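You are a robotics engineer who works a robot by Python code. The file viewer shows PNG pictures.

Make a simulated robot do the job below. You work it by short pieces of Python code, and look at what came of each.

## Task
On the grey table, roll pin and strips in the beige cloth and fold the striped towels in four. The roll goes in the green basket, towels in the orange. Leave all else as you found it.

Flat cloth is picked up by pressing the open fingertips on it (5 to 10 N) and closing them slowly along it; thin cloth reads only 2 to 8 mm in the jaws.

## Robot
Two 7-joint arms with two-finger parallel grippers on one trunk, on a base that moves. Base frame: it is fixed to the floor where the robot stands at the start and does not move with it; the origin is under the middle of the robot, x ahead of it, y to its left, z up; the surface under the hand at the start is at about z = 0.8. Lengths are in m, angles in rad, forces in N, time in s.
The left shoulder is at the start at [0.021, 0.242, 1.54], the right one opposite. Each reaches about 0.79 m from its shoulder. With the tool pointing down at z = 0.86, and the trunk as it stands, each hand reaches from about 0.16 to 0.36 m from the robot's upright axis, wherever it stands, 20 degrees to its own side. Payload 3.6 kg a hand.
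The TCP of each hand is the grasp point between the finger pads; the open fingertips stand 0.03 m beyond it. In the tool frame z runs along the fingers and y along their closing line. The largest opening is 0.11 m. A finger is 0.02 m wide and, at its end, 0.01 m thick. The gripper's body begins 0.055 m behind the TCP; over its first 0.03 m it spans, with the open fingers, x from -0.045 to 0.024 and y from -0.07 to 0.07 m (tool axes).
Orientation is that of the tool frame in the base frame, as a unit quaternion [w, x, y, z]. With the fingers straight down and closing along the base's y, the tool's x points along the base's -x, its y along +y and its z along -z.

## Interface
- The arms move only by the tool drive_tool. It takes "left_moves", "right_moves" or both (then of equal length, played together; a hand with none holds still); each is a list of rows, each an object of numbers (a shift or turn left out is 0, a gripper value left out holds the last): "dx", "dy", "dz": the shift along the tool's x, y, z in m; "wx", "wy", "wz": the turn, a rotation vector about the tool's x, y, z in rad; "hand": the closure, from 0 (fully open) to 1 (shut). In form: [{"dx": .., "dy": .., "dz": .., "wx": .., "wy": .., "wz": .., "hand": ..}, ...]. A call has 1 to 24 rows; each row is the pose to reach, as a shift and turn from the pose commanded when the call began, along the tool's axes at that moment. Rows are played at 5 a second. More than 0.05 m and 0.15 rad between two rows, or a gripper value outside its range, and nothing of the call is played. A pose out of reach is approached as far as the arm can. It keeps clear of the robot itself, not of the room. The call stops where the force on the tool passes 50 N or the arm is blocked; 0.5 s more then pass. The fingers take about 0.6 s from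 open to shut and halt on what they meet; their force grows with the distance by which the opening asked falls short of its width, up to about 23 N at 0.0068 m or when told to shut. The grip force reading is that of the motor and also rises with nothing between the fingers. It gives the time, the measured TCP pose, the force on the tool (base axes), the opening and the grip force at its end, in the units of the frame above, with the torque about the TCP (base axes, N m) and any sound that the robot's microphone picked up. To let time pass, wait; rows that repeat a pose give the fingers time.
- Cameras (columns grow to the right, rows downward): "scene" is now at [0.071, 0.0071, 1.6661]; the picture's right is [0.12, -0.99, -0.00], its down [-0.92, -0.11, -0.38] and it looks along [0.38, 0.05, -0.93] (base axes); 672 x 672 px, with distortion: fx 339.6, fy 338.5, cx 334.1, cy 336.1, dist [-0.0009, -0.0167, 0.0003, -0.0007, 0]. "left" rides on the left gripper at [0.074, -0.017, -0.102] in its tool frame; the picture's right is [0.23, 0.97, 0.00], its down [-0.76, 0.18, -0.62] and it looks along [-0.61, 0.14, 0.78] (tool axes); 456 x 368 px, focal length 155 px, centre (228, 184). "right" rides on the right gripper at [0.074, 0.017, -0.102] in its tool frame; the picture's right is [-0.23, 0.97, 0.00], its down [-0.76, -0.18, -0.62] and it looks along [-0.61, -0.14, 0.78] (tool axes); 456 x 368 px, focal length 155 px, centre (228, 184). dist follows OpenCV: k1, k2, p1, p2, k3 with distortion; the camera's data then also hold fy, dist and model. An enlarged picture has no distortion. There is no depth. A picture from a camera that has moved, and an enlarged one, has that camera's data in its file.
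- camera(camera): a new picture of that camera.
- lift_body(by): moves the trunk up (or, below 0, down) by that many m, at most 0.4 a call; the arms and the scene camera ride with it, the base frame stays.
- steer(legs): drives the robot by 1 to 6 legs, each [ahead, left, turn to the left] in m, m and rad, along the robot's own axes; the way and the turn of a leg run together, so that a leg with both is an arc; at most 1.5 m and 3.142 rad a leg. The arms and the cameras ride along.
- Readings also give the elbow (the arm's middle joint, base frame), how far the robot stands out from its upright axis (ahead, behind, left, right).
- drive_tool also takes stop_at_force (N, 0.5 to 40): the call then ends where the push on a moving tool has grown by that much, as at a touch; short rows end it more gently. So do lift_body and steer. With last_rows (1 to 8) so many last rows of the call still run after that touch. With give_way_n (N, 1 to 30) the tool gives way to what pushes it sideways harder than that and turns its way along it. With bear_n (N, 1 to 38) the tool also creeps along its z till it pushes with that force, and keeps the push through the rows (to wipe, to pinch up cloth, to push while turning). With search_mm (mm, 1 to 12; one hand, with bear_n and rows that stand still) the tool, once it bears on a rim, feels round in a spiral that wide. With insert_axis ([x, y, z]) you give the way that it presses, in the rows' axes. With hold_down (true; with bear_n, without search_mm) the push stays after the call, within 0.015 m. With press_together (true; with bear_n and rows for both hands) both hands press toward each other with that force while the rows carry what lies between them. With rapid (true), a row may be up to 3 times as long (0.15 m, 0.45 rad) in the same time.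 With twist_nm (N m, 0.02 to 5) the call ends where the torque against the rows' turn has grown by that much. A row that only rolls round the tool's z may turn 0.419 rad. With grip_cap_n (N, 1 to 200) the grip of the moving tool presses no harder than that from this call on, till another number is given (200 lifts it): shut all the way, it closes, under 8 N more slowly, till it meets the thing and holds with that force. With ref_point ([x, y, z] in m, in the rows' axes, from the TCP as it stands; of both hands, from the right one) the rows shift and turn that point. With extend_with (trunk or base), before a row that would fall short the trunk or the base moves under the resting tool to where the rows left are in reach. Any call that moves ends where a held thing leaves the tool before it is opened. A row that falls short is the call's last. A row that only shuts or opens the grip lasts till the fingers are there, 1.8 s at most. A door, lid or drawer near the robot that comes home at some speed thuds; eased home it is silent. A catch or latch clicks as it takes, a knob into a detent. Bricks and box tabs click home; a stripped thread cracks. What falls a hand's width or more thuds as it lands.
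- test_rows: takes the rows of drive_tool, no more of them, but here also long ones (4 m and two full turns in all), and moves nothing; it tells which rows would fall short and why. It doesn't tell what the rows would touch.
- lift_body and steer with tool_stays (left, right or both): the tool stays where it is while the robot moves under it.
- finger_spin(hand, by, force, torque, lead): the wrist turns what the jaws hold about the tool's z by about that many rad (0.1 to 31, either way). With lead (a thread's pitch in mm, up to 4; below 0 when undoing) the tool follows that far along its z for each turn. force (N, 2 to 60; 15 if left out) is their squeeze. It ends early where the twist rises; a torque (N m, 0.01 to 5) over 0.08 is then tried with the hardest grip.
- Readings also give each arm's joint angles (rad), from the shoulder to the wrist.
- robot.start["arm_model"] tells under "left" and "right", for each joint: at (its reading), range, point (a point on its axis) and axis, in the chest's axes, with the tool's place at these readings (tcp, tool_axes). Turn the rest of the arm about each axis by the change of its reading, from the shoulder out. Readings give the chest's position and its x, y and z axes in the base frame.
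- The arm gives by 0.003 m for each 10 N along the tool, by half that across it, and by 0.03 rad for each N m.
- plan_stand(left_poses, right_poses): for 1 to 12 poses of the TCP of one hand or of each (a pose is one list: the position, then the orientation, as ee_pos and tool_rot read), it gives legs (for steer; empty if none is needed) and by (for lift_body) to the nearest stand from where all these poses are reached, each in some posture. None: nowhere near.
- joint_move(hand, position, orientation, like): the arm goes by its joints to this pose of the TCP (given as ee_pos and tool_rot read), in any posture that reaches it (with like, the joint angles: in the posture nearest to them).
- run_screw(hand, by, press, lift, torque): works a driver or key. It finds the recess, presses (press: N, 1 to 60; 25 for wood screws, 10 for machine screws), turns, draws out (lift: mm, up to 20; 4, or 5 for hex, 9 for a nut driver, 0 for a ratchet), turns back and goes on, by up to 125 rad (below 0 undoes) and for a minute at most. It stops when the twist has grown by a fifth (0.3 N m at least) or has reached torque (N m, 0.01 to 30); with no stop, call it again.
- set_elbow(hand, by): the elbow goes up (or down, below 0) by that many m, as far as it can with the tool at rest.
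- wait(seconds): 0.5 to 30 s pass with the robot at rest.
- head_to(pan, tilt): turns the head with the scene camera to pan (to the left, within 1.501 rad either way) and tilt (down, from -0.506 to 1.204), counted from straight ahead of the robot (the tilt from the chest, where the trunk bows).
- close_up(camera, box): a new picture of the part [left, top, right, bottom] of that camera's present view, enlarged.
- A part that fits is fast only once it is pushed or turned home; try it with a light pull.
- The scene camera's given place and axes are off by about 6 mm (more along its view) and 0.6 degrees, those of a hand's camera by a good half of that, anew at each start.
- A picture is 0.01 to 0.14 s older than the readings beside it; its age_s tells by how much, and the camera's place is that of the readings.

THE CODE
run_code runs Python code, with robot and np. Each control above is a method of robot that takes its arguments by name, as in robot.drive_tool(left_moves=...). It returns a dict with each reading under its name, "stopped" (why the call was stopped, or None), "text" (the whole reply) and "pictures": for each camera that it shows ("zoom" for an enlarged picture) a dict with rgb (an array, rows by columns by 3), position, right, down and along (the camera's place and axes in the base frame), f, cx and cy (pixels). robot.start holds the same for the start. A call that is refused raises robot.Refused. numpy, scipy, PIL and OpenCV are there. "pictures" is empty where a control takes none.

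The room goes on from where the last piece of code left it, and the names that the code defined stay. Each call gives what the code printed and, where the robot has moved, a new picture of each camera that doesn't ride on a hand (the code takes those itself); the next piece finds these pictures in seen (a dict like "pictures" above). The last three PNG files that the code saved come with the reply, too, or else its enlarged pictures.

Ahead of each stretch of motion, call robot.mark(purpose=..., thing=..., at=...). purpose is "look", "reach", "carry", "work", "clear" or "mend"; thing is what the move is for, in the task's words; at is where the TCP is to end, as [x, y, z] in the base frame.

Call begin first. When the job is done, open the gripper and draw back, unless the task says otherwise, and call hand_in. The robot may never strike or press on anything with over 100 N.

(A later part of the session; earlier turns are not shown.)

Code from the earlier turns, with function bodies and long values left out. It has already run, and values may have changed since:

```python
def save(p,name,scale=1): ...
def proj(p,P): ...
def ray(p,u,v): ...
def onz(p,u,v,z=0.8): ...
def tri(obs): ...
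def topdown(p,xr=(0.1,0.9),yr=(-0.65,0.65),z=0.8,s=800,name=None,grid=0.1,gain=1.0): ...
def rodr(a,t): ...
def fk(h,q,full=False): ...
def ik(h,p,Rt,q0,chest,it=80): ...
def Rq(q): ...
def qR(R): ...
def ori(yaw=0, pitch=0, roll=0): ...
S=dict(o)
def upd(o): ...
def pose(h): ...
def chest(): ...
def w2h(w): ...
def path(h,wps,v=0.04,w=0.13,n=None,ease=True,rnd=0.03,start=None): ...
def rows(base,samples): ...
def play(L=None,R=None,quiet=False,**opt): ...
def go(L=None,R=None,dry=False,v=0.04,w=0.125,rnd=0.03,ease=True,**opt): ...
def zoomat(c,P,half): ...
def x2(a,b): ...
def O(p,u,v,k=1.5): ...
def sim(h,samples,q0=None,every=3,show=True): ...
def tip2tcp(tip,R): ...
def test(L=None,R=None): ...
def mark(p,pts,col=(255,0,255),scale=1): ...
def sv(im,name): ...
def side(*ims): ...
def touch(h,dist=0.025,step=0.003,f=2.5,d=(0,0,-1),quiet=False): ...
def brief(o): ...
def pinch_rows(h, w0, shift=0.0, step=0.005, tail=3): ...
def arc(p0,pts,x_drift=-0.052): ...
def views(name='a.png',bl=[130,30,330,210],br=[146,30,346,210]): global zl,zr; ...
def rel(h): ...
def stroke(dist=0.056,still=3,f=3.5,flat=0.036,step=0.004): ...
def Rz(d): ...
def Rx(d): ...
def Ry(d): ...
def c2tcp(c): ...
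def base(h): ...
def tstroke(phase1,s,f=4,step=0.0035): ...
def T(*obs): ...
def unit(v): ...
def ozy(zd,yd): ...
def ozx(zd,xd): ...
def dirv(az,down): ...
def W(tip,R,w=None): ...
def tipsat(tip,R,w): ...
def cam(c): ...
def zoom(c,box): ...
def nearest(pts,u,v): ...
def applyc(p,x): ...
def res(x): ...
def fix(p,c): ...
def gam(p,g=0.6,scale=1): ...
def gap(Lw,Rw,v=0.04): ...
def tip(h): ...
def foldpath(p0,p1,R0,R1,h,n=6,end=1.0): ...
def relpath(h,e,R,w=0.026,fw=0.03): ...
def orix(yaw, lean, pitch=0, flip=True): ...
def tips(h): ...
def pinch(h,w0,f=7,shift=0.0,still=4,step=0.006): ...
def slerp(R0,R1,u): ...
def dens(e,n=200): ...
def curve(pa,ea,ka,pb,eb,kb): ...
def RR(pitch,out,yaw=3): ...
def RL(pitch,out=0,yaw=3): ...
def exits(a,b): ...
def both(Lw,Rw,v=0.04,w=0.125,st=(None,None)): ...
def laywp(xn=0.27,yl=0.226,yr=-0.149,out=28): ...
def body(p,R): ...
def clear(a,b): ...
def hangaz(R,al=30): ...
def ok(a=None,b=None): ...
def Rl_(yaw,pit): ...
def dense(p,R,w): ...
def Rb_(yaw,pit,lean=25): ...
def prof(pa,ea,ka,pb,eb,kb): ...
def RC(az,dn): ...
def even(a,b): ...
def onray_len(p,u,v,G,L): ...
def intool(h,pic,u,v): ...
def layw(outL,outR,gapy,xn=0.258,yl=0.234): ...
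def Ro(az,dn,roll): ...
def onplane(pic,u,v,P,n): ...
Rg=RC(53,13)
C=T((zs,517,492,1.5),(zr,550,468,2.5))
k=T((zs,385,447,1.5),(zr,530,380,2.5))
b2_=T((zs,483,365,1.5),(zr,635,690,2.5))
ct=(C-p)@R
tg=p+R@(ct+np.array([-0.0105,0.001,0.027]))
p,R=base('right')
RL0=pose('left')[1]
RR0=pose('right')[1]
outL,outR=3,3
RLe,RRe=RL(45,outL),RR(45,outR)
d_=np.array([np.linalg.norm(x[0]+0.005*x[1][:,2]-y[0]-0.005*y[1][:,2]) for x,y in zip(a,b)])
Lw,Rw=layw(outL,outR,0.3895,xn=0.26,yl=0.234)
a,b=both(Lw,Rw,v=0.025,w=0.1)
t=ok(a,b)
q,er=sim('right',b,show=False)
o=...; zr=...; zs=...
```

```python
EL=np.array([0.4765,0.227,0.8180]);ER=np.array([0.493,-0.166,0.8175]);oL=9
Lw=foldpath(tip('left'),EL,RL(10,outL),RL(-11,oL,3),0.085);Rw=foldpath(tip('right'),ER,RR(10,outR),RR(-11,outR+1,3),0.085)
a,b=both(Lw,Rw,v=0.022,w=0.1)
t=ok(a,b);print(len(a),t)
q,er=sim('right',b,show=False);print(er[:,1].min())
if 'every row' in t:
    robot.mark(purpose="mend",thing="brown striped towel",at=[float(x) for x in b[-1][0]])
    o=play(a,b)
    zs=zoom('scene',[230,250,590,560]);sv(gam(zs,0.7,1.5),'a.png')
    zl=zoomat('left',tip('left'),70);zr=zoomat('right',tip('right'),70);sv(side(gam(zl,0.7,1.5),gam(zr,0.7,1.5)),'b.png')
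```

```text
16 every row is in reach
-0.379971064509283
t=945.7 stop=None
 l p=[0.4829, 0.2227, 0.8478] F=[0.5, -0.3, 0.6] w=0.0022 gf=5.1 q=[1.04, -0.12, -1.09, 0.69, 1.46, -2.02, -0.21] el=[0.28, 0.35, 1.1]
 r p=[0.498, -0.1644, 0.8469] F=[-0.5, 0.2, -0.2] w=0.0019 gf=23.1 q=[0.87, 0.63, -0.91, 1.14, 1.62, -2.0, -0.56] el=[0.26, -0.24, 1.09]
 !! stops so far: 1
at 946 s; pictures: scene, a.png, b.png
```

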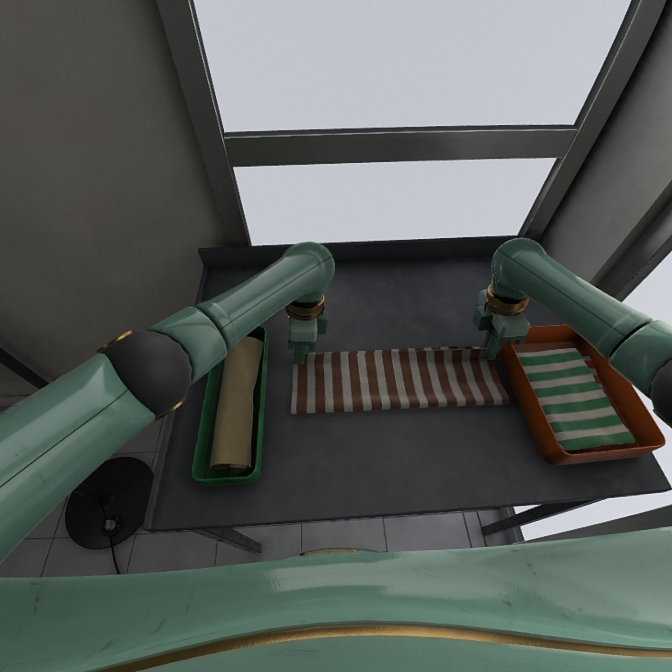

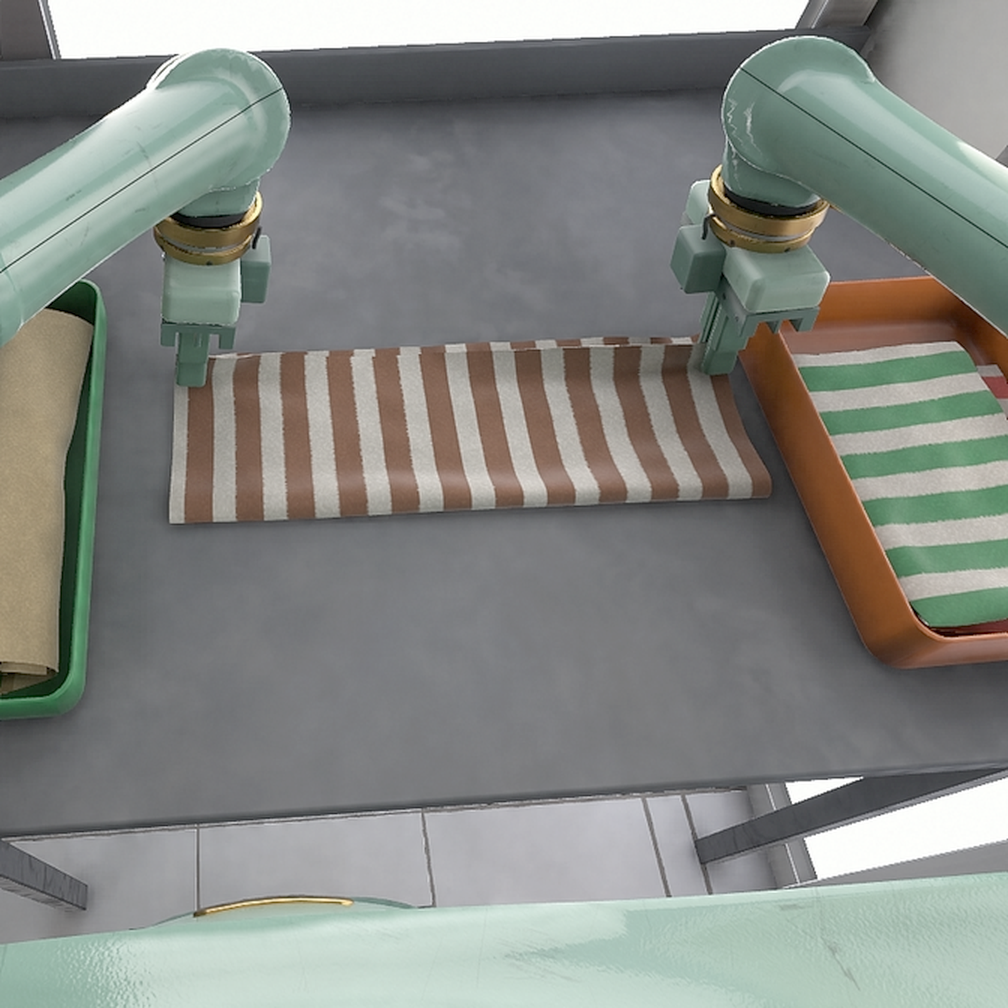

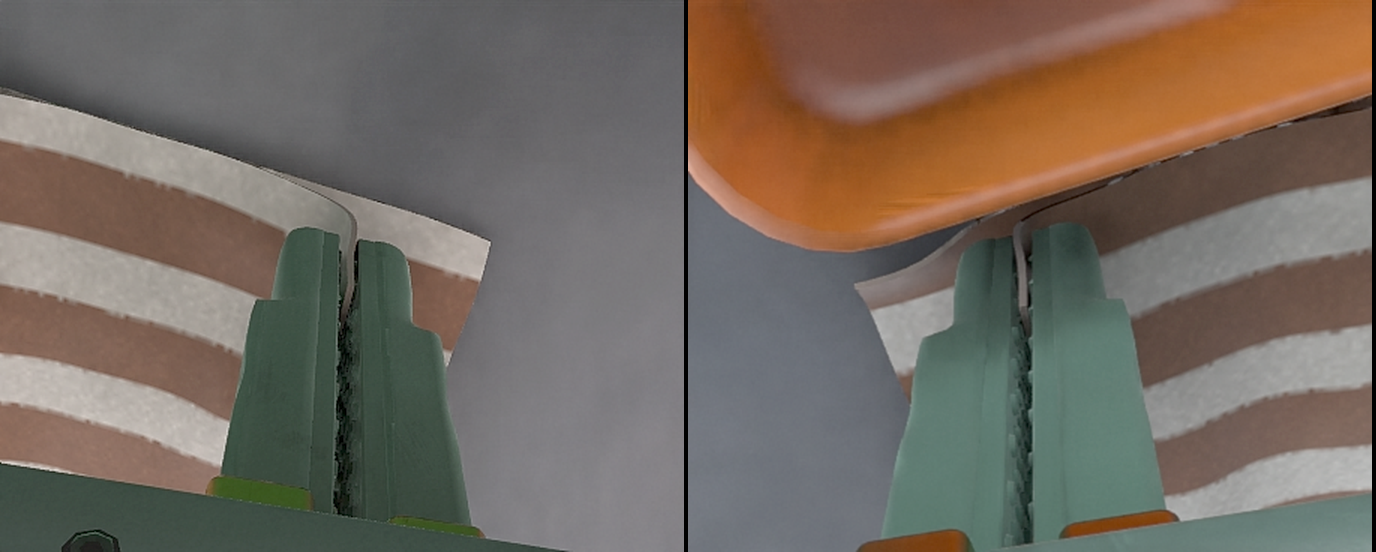

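```python
tl,tr=tip('left'),tip('right');Rl,Rr=base('left')[1],base('right')[1];u_=np.array([0.999,0.05,0])
Lw=[W(tl+0.021*u_+[0,0,0.002],Rl),W(tl+0.026*u_+[0,0,0.04],RL(-3,6,3))]
Rw=[W(tr+0.021*u_+[0,0,0.002],Rr),W(tr+0.028*u_+[0,0.003,0.04],RR(-5,outR,3))]
a1=[(*base('left'),w2h(0.026))]*2+path('left',Lw,0.012,0.1,n=6,rnd=0.006,start=(*base('left'),w2h(0.026)))
b1=[(*base('right'),w2h(0.026))]*2+path('right',Rw,0.012,0.1,n=6,rnd=0.006,start=(*base('right'),w2h(0.026)))
a2,b2=both([W([0.48,0.25,0.92],RL(8,0,5)),W([0.44,0.29,1.0],RL(25,0,5))],[W([0.50,-0.10,0.905],slerp(RR(-5,outR,3),orix(3,30),0.35),0.04),W([0.456,0.03,0.885],orix(3,30),0.06)],v=0.035,w=0.12,st=(a1[-1],b1[-1]))
a,b=a1+a2,b1+b2
t=ok(a,b);print(len(a),t,clear(a,b).min())
if 'every row' in t:
    robot.mark(purpose="mend",thing="brown striped towel",at=[float(x) for x in b[-1][0]])
    o=play(a,b)
    zs=zoom('scene',[260,280,530,460]);topdown(zs,(0.3,0.58),(-0.22,0.29),0.804,2200,'a.png',0.05,1.4)
    zr=zoom('right',[90,50,420,260]);topdown(zr,(0.36,0.58),(-0.22,0.29),0.805,2200,'b.png',0.05,1.3)
    zr2=zoomat('right',np.array([0.48,0.028,0.805]),60);topdown(zr2,(0.42,0.54),(-0.04,0.09),0.805,6000,'c.png',0.01,1.3)
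```

```text
24 every row is in reach 0.135
t=951.8 stop=None
 l p=[0.4275, 0.2887, 1.027] F=[0.3, -0.3, 0.5] w=0.0262 gf=0.0 q=[1.0, 0.5, -1.07, 2.09, 1.54, -2.33, 0.52] el=[0.25, 0.54, 1.1]
 r p=[0.4413, 0.0287, 0.911] F=[-0.9, -0.6, 0.4] w=0.0610 gf=0.0 q=[0.77, 0.66, -1.19, 2.03, 0.93, -1.77, -1.37] el=[0.24, -0.25, 1.07]
 !! stops so far: 1
at 952 s; pictures: scene, a.png, b.png, c.png
```

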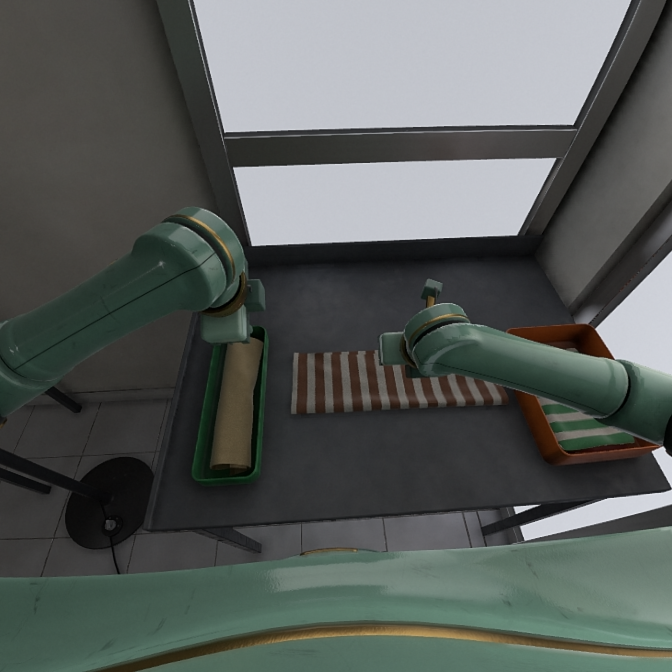

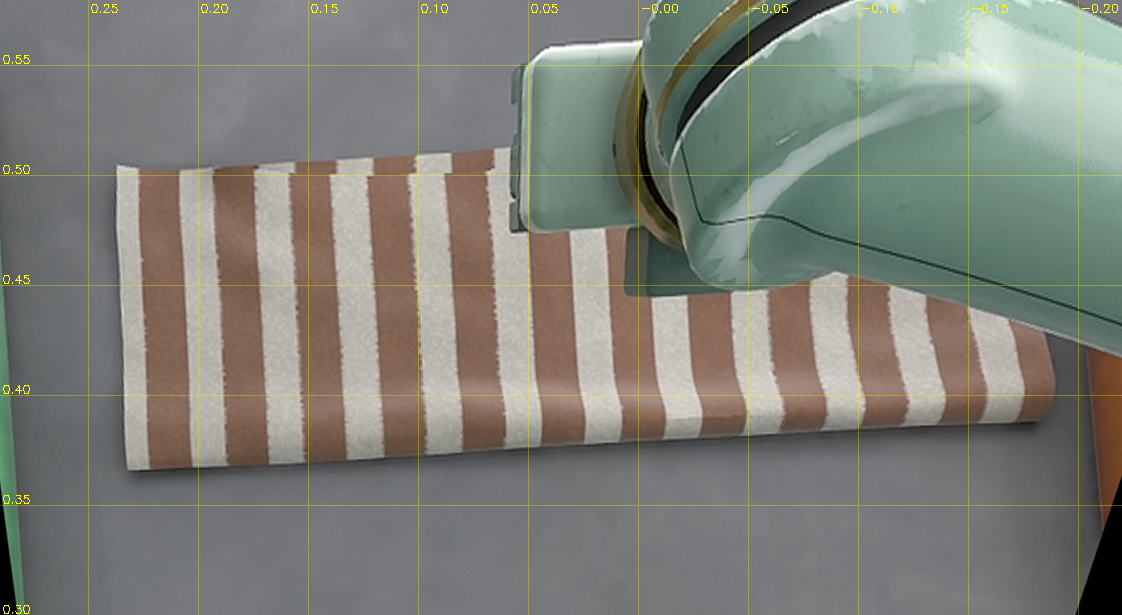

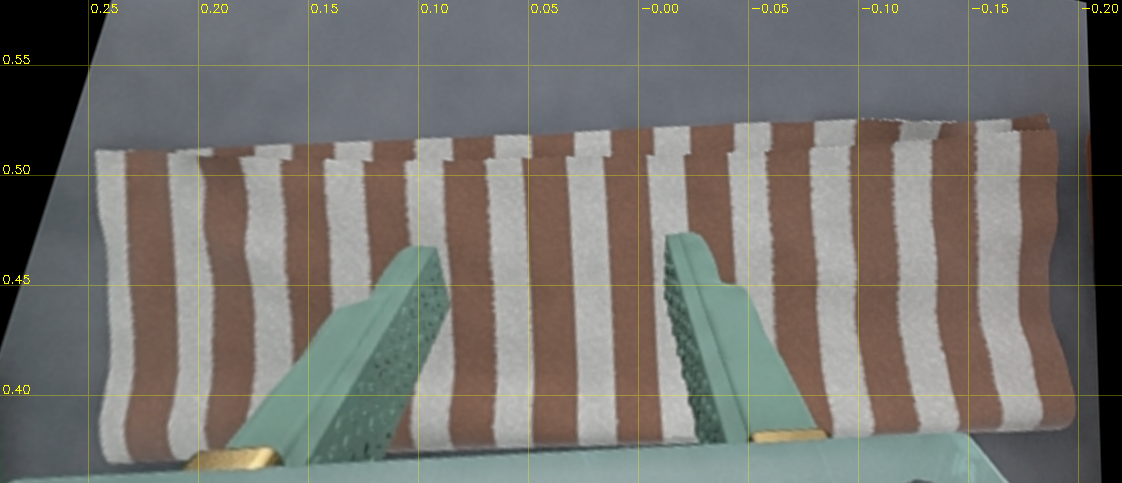

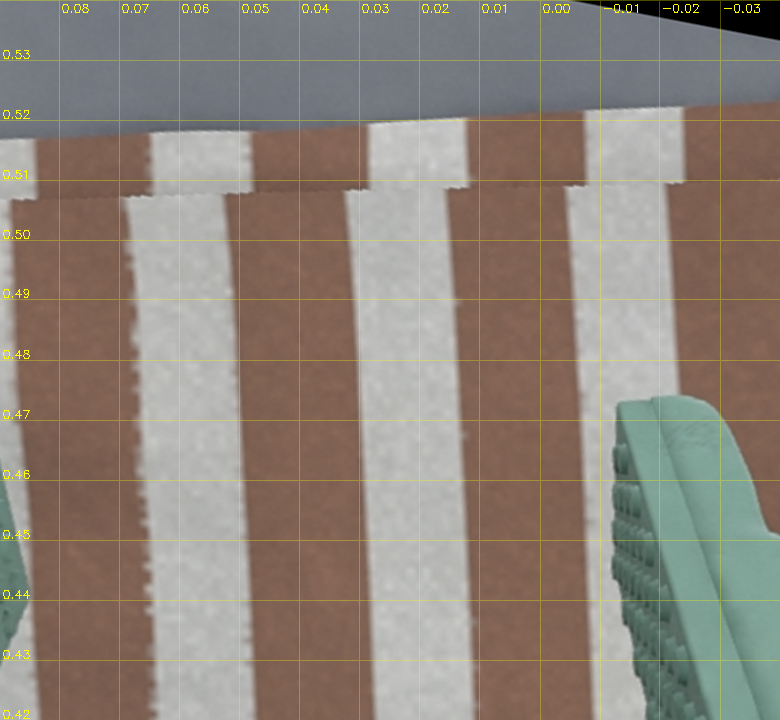

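```python
Rp=orix(3,30);tgt=np.array([0.468,0.033,0.824])
b=path('right',[W(tgt,Rp)],0.016,0.1)
t=ok(None,b);print(t)
robot.mark(purpose="mend",thing="brown striped towel",at=[float(x) for x in tip2tcp(tgt-[0,0,0.016],Rp)])
o=play(None,b,quiet=True);o=touch('right',quiet=True);print(tip('right'))
p,R=pose('right');ax=(R.T@np.array([0,0,-1.])).tolist()
o=play(None,[(p,R,None)]*2,bear_n=8,insert_axis=ax,quiet=True);print(S['right_wrist_force'])
p,R=pose('right')
o=play(None,[(p,R,w2h(w)) for w in (0.056,0.051,0.046,0.041)],bear_n=8,insert_axis=ax,grip_cap_n=200)
zr=zoomat('right',tip('right')+[0.01,0,0],70);sv(gam(zr,0.7,2.5),'a.png')
zs=zoom('scene',[340,340,460,430]);sv(gam(zs,0.7,1.4),'b.png')
```

```text
every row is in reach
t=955.2 stop=stopped in row 7 (right hand): the force on the tool changed by as much as was asked; the commanded pose now lies on the row's line, as far along as the tool got
 l p=[0.4274, 0.2888, 1.0269] F=[0.4, -0.3, 0.7] w=0.0262 gf=0.0 q=[1.0, 0.5, -1.07, 2.09, 1.54, -2.33, 0.52] el=[0.25, 0.54, 1.1]
 r p=[0.4536, 0.0331, 0.8339] F=[-0.8, -0.6, 1.9] w=0.0599 gf=0.1 q=[0.71, 0.59, -1.26, 1.78, 0.72, -1.5, -1.47] el=[0.23, -0.23, 1.05]
 !! stops so far: 1
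 !! stopped in row 7 (right hand): the force on the tool changed by as much as was asked; the commanded pose now lies on the row's line, as far along as the tool got
[0.4685 0.0338 0.8079]
[-1.3, -0.8, 6.0]
t=957.6 stop=None
 l p=[0.4271, 0.2888, 1.0272] F=[0.4, -0.4, 0.5] w=0.0262 gf=0.0 q=[1.0, 0.5, -1.07, 2.09, 1.54, -2.33, 0.52] el=[0.25, 0.54, 1.1]
 r p=[0.4536, 0.0332, 0.8334] F=[-0.8, -1.4, 9.1] w=0.0402 gf=0.7 q=[0.71, 0.59, -1.27, 1.78, 0.7, -1.5, -1.46] el=[0.23, -0.23, 1.05]
 !! stops so far: 1
at 958 s; pictures: scene, a.png, b.png
```

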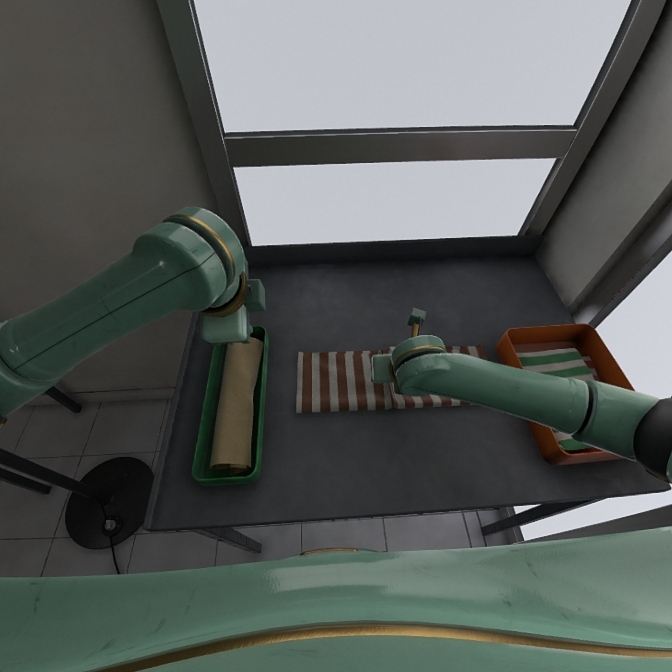

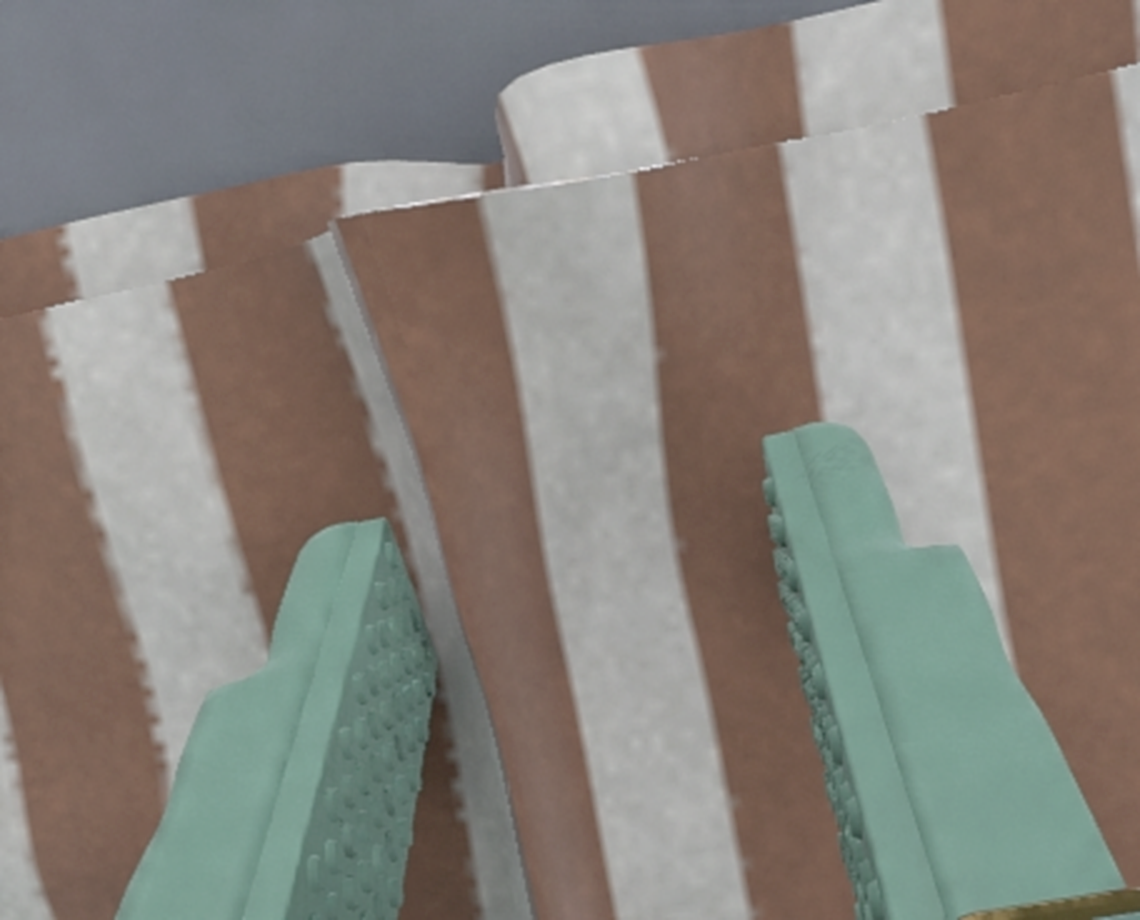

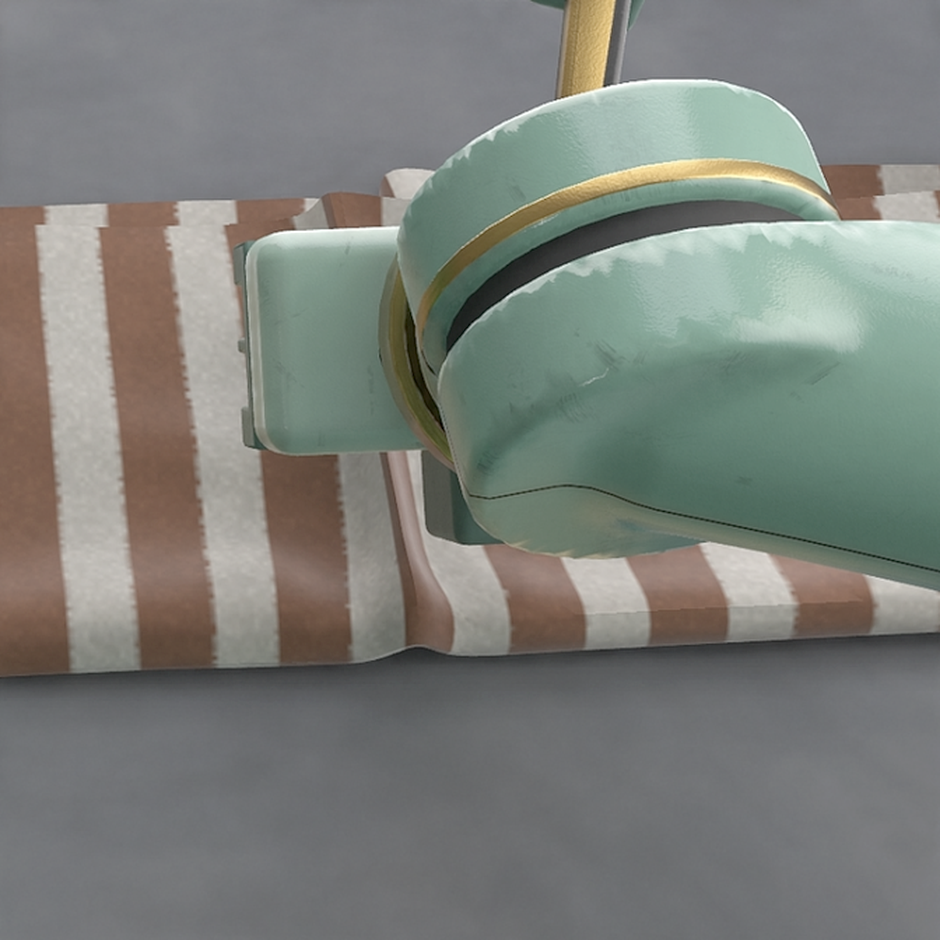

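```python
p,R=pose('right')
o=play(None,[(p,R,w2h(w)) for w in (0.036,0.031,0.026)],bear_n=8,insert_axis=ax,grip_cap_n=200)
zr=zoomat('right',tip('right')+[0.01,0,0],70);sv(gam(zr,0.7,2.5),'a.png')
zs=zoom('scene',[340,340,460,430]);sv(gam(zs,0.7,1.4),'b.png')
```

```text
t=959.0 stop=None
 l p=[0.4271, 0.2888, 1.0271] F=[0.6, -0.3, 0.6] w=0.0262 gf=0.0 q=[1.0, 0.5, -1.07, 2.09, 1.54, -2.33, 0.52] el=[0.25, 0.54, 1.1]
 r p=[0.4533, 0.0332, 0.8335] F=[0.0, -1.0, 6.0] w=0.0246 gf=1.5 q=[0.71, 0.59, -1.27, 1.78, 0.7, -1.5, -1.46] el=[0.23, -0.23, 1.05]
 !! stops so far: 1
at 959 s; pictures: scene, a.png, b.png
```

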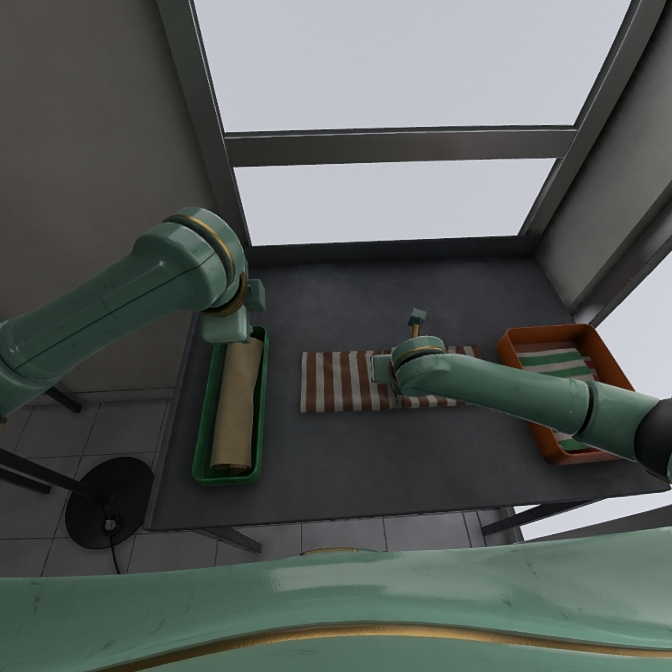

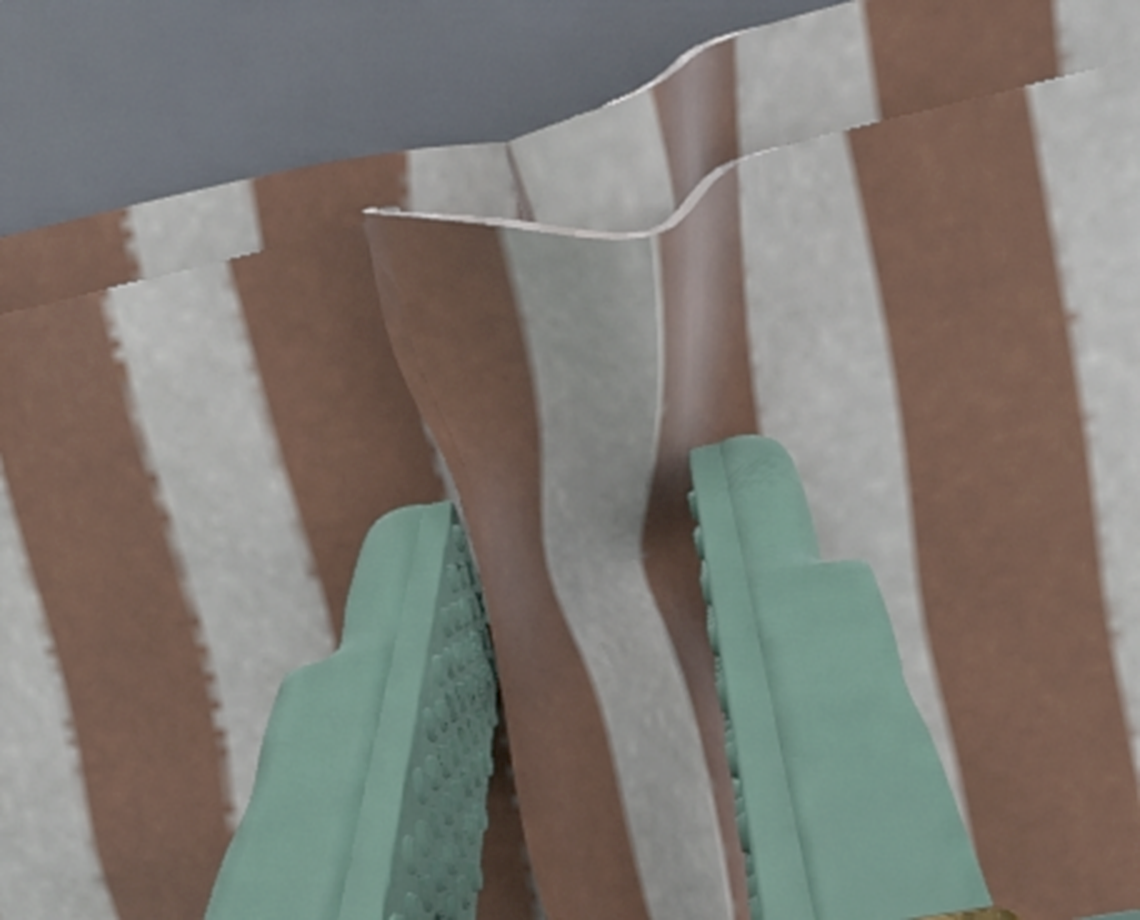

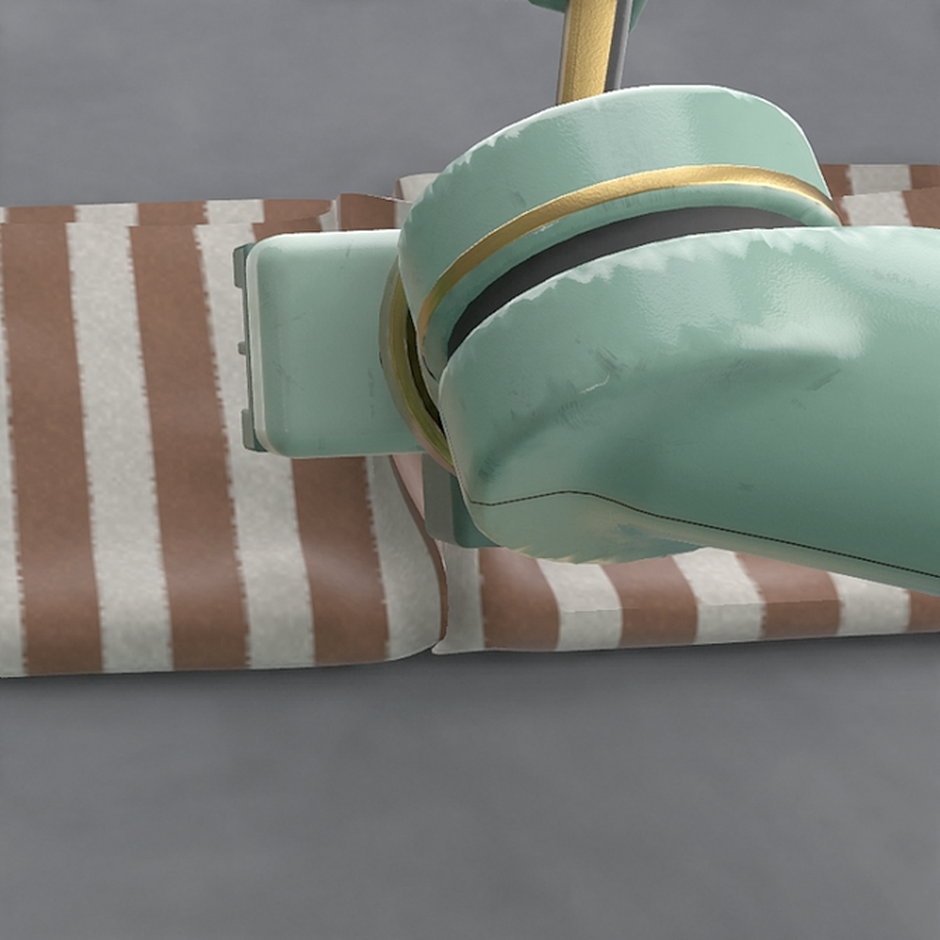

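```python
print(T((zs,338,193,1.4),(zr,365,210,2.5)),T((zs,402,177,1.4),(zr,510,143,2.5)))
p,R=pose('right')
o=play(None,[(p,R,w2h(w)) for w in (0.020,0.015)],bear_n=8,insert_axis=ax,grip_cap_n=200)
zr=zoomat('right',tip('right')+[0.01,0,0],70);sv(gam(zr,0.7,2.5),'a.png')
zs=zoom('scene',[340,340,460,430]);sv(gam(zs,0.7,1.4),'b.png')
```

```text
[0.5063 0.05   0.8166] [0.0017 0.0017]
[0.5095 0.0329 0.8192] [0.0015 0.0015]
[0.5063 0.05   0.8166] [0.5095 0.0329 0.8192]
t=960.1 stop=None
 l p=[0.427, 0.2889, 1.0272] F=[0.8, -0.4, 0.4] w=0.0262 gf=0.0 q=[1.0, 0.5, -1.07, 2.09, 1.54, -2.33, 0.52] el=[0.25, 0.54, 1.1]
 r p=[0.4537, 0.0336, 0.8335] F=[-2.2, -0.5, 8.9] w=0.0146 gf=2.5 q=[0.71, 0.59, -1.27, 1.78, 0.7, -1.49, -1.47] el=[0.23, -0.23, 1.05]
 !! stops so far: 1
at 960 s; pictures: scene, a.png, b.png
```

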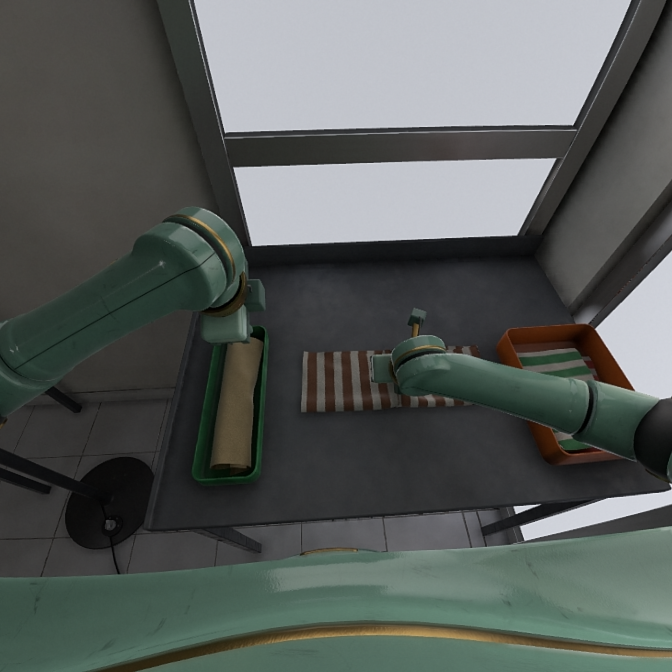

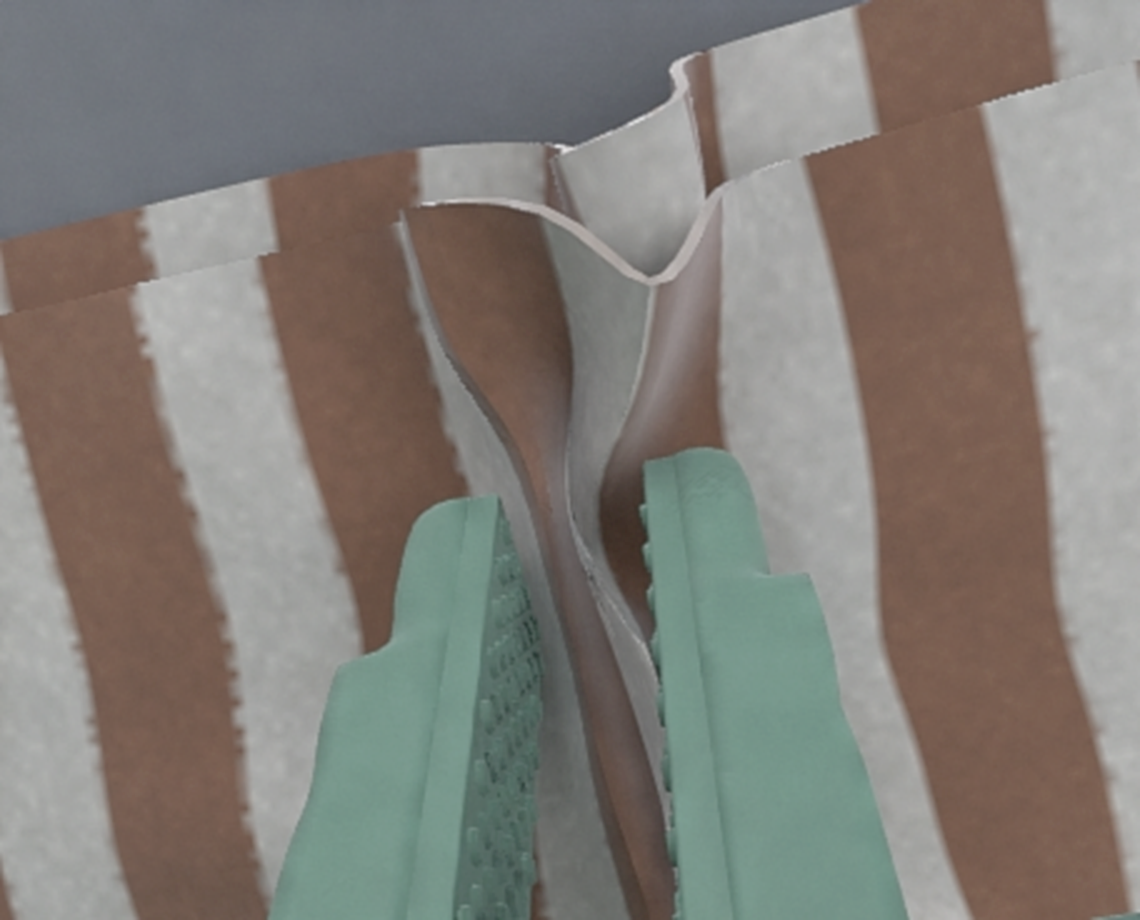

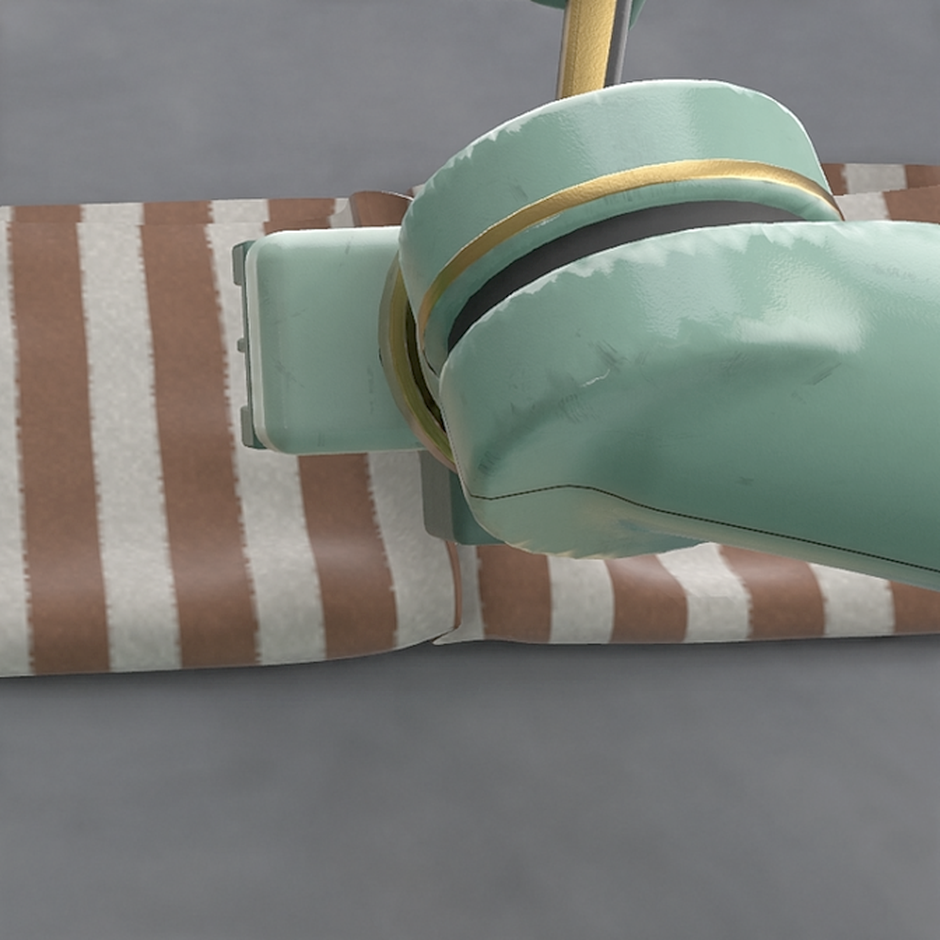

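```python
p,R=pose('right')
o=play(None,[(p,R,1.0)],bear_n=8,insert_axis=ax,grip_cap_n=200)
zr=zoomat('right',tip('right')+[0.01,0,0],70);sv(gam(zr,0.7,2.5),'a.png')
zs=zoom('scene',[280,300,510,450]);sv(gam(zs,0.7,1.4),'b.png')
```

```text
t=965.3 stop=None
 l p=[0.4271, 0.289, 1.0271] F=[0.4, -0.1, 0.4] w=0.0262 gf=0.0 q=[1.0, 0.5, -1.07, 2.09, 1.54, -2.33, 0.52] el=[0.25, 0.54, 1.1]
 r p=[0.4536, 0.0335, 0.8335] F=[-0.6, 0.4, 6.4] w=0.0067 gf=3.8 q=[0.71, 0.59, -1.27, 1.78, 0.71, -1.49, -1.47] el=[0.23, -0.23, 1.05]
 !! stops so far: 1
at 965 s; pictures: scene, a.png, b.png
```

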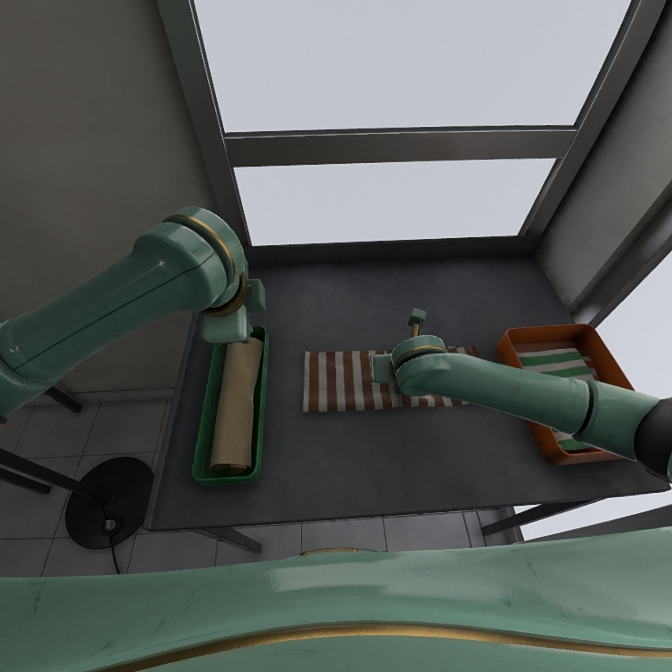

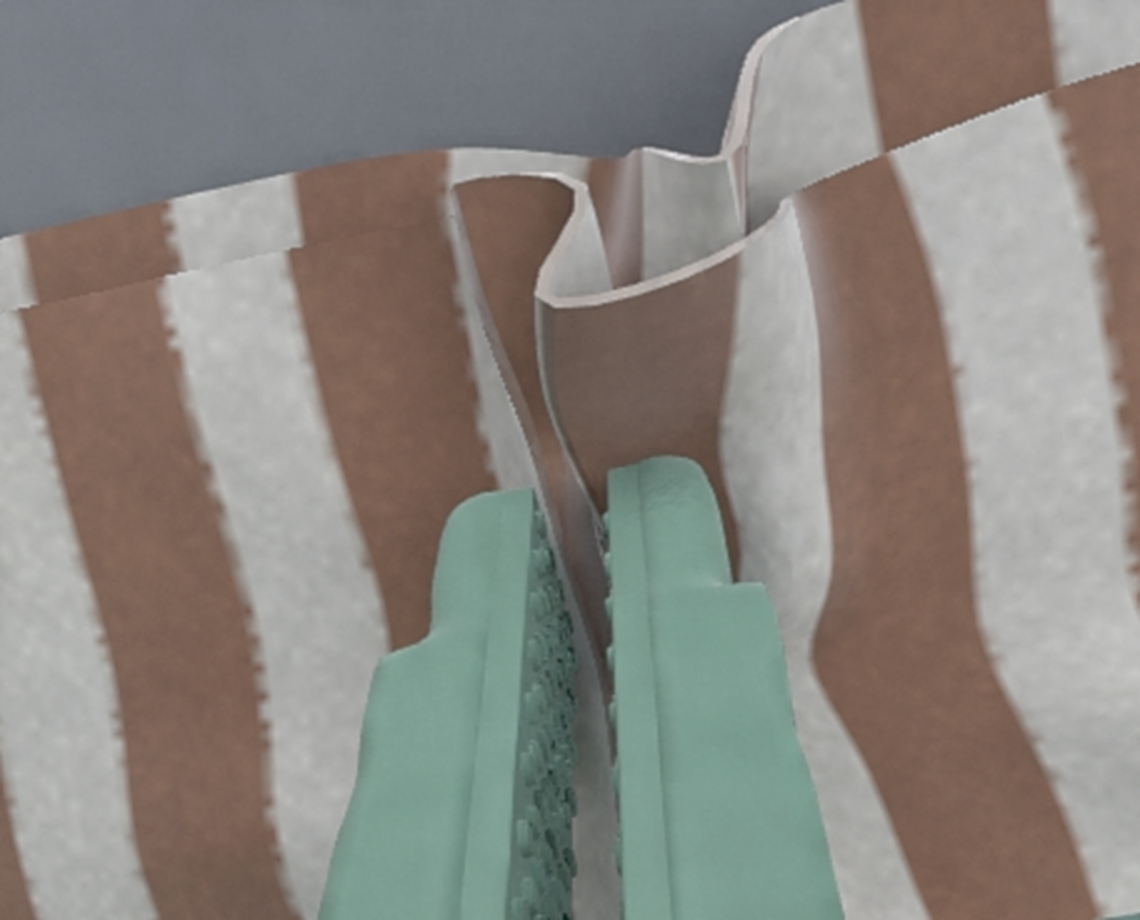

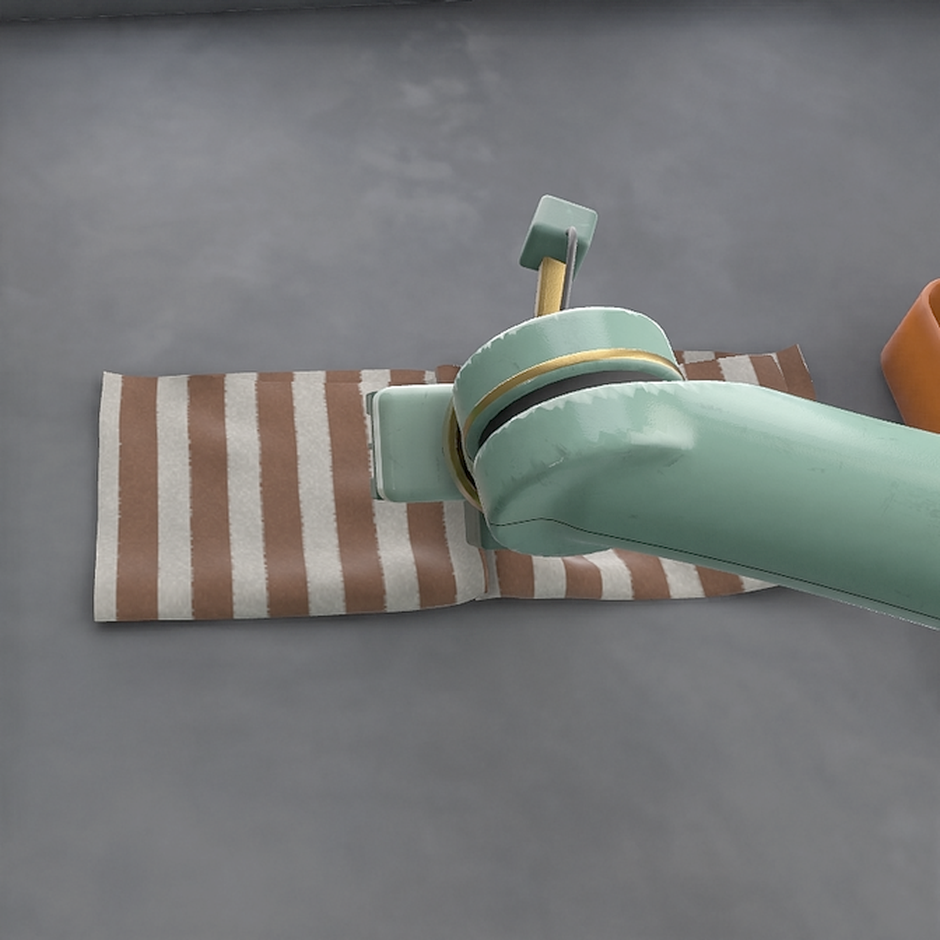

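```python
o=robot.drive_tool(right_moves=[{'hand':float(w2h(0.0035))}],grip_cap_n=200);upd(o);brief(o)
o=robot.drive_tool(right_moves=[{'hand':1.0}],grip_cap_n=200);upd(o);brief(o)
zr=zoomat('right',tip('right')+[0.01,0,0],70);sv(gam(zr,0.7,2.5),'a.png')
pr=cam('right');topdown(zoom('right',[0,20,456,300]),(0.36,0.58),(-0.2,0.26),0.805,2400,'b.png',0.05,1.3)
```

```text
t=967.2 stop=None
 l p=[0.4274, 0.2888, 1.0271] F=[0.5, 0.0, 0.4] w=0.0262 gf=0.1 q=[1.0, 0.5, -1.07, 2.09, 1.54, -2.33, 0.52] el=[0.25, 0.54, 1.1]
 r p=[0.4537, 0.0337, 0.8335] F=[-1.2, -0.7, 1.9] w=0.0054 gf=6.2 q=[0.71, 0.59, -1.27, 1.78, 0.71, -1.5, -1.47] el=[0.23, -0.23, 1.05]
 !! stops so far: 1
t=967.6 stop=None
 l p=[0.4274, 0.2888, 1.0271] F=[0.5, 0.0, 0.4] w=0.0262 gf=0.1 q=[1.0, 0.5, -1.07, 2.09, 1.54, -2.33, 0.52] el=[0.25, 0.54, 1.1]
 r p=[0.4539, 0.0338, 0.8335] F=[-1.2, -0.7, 2.0] w=0.0043 gf=22.9 q=[0.71, 0.59, -1.27, 1.78, 0.71, -1.5, -1.47] el=[0.23, -0.23, 1.05]
 !! stops so far: 1
at 968 s; pictures: scene, a.png, b.png
```

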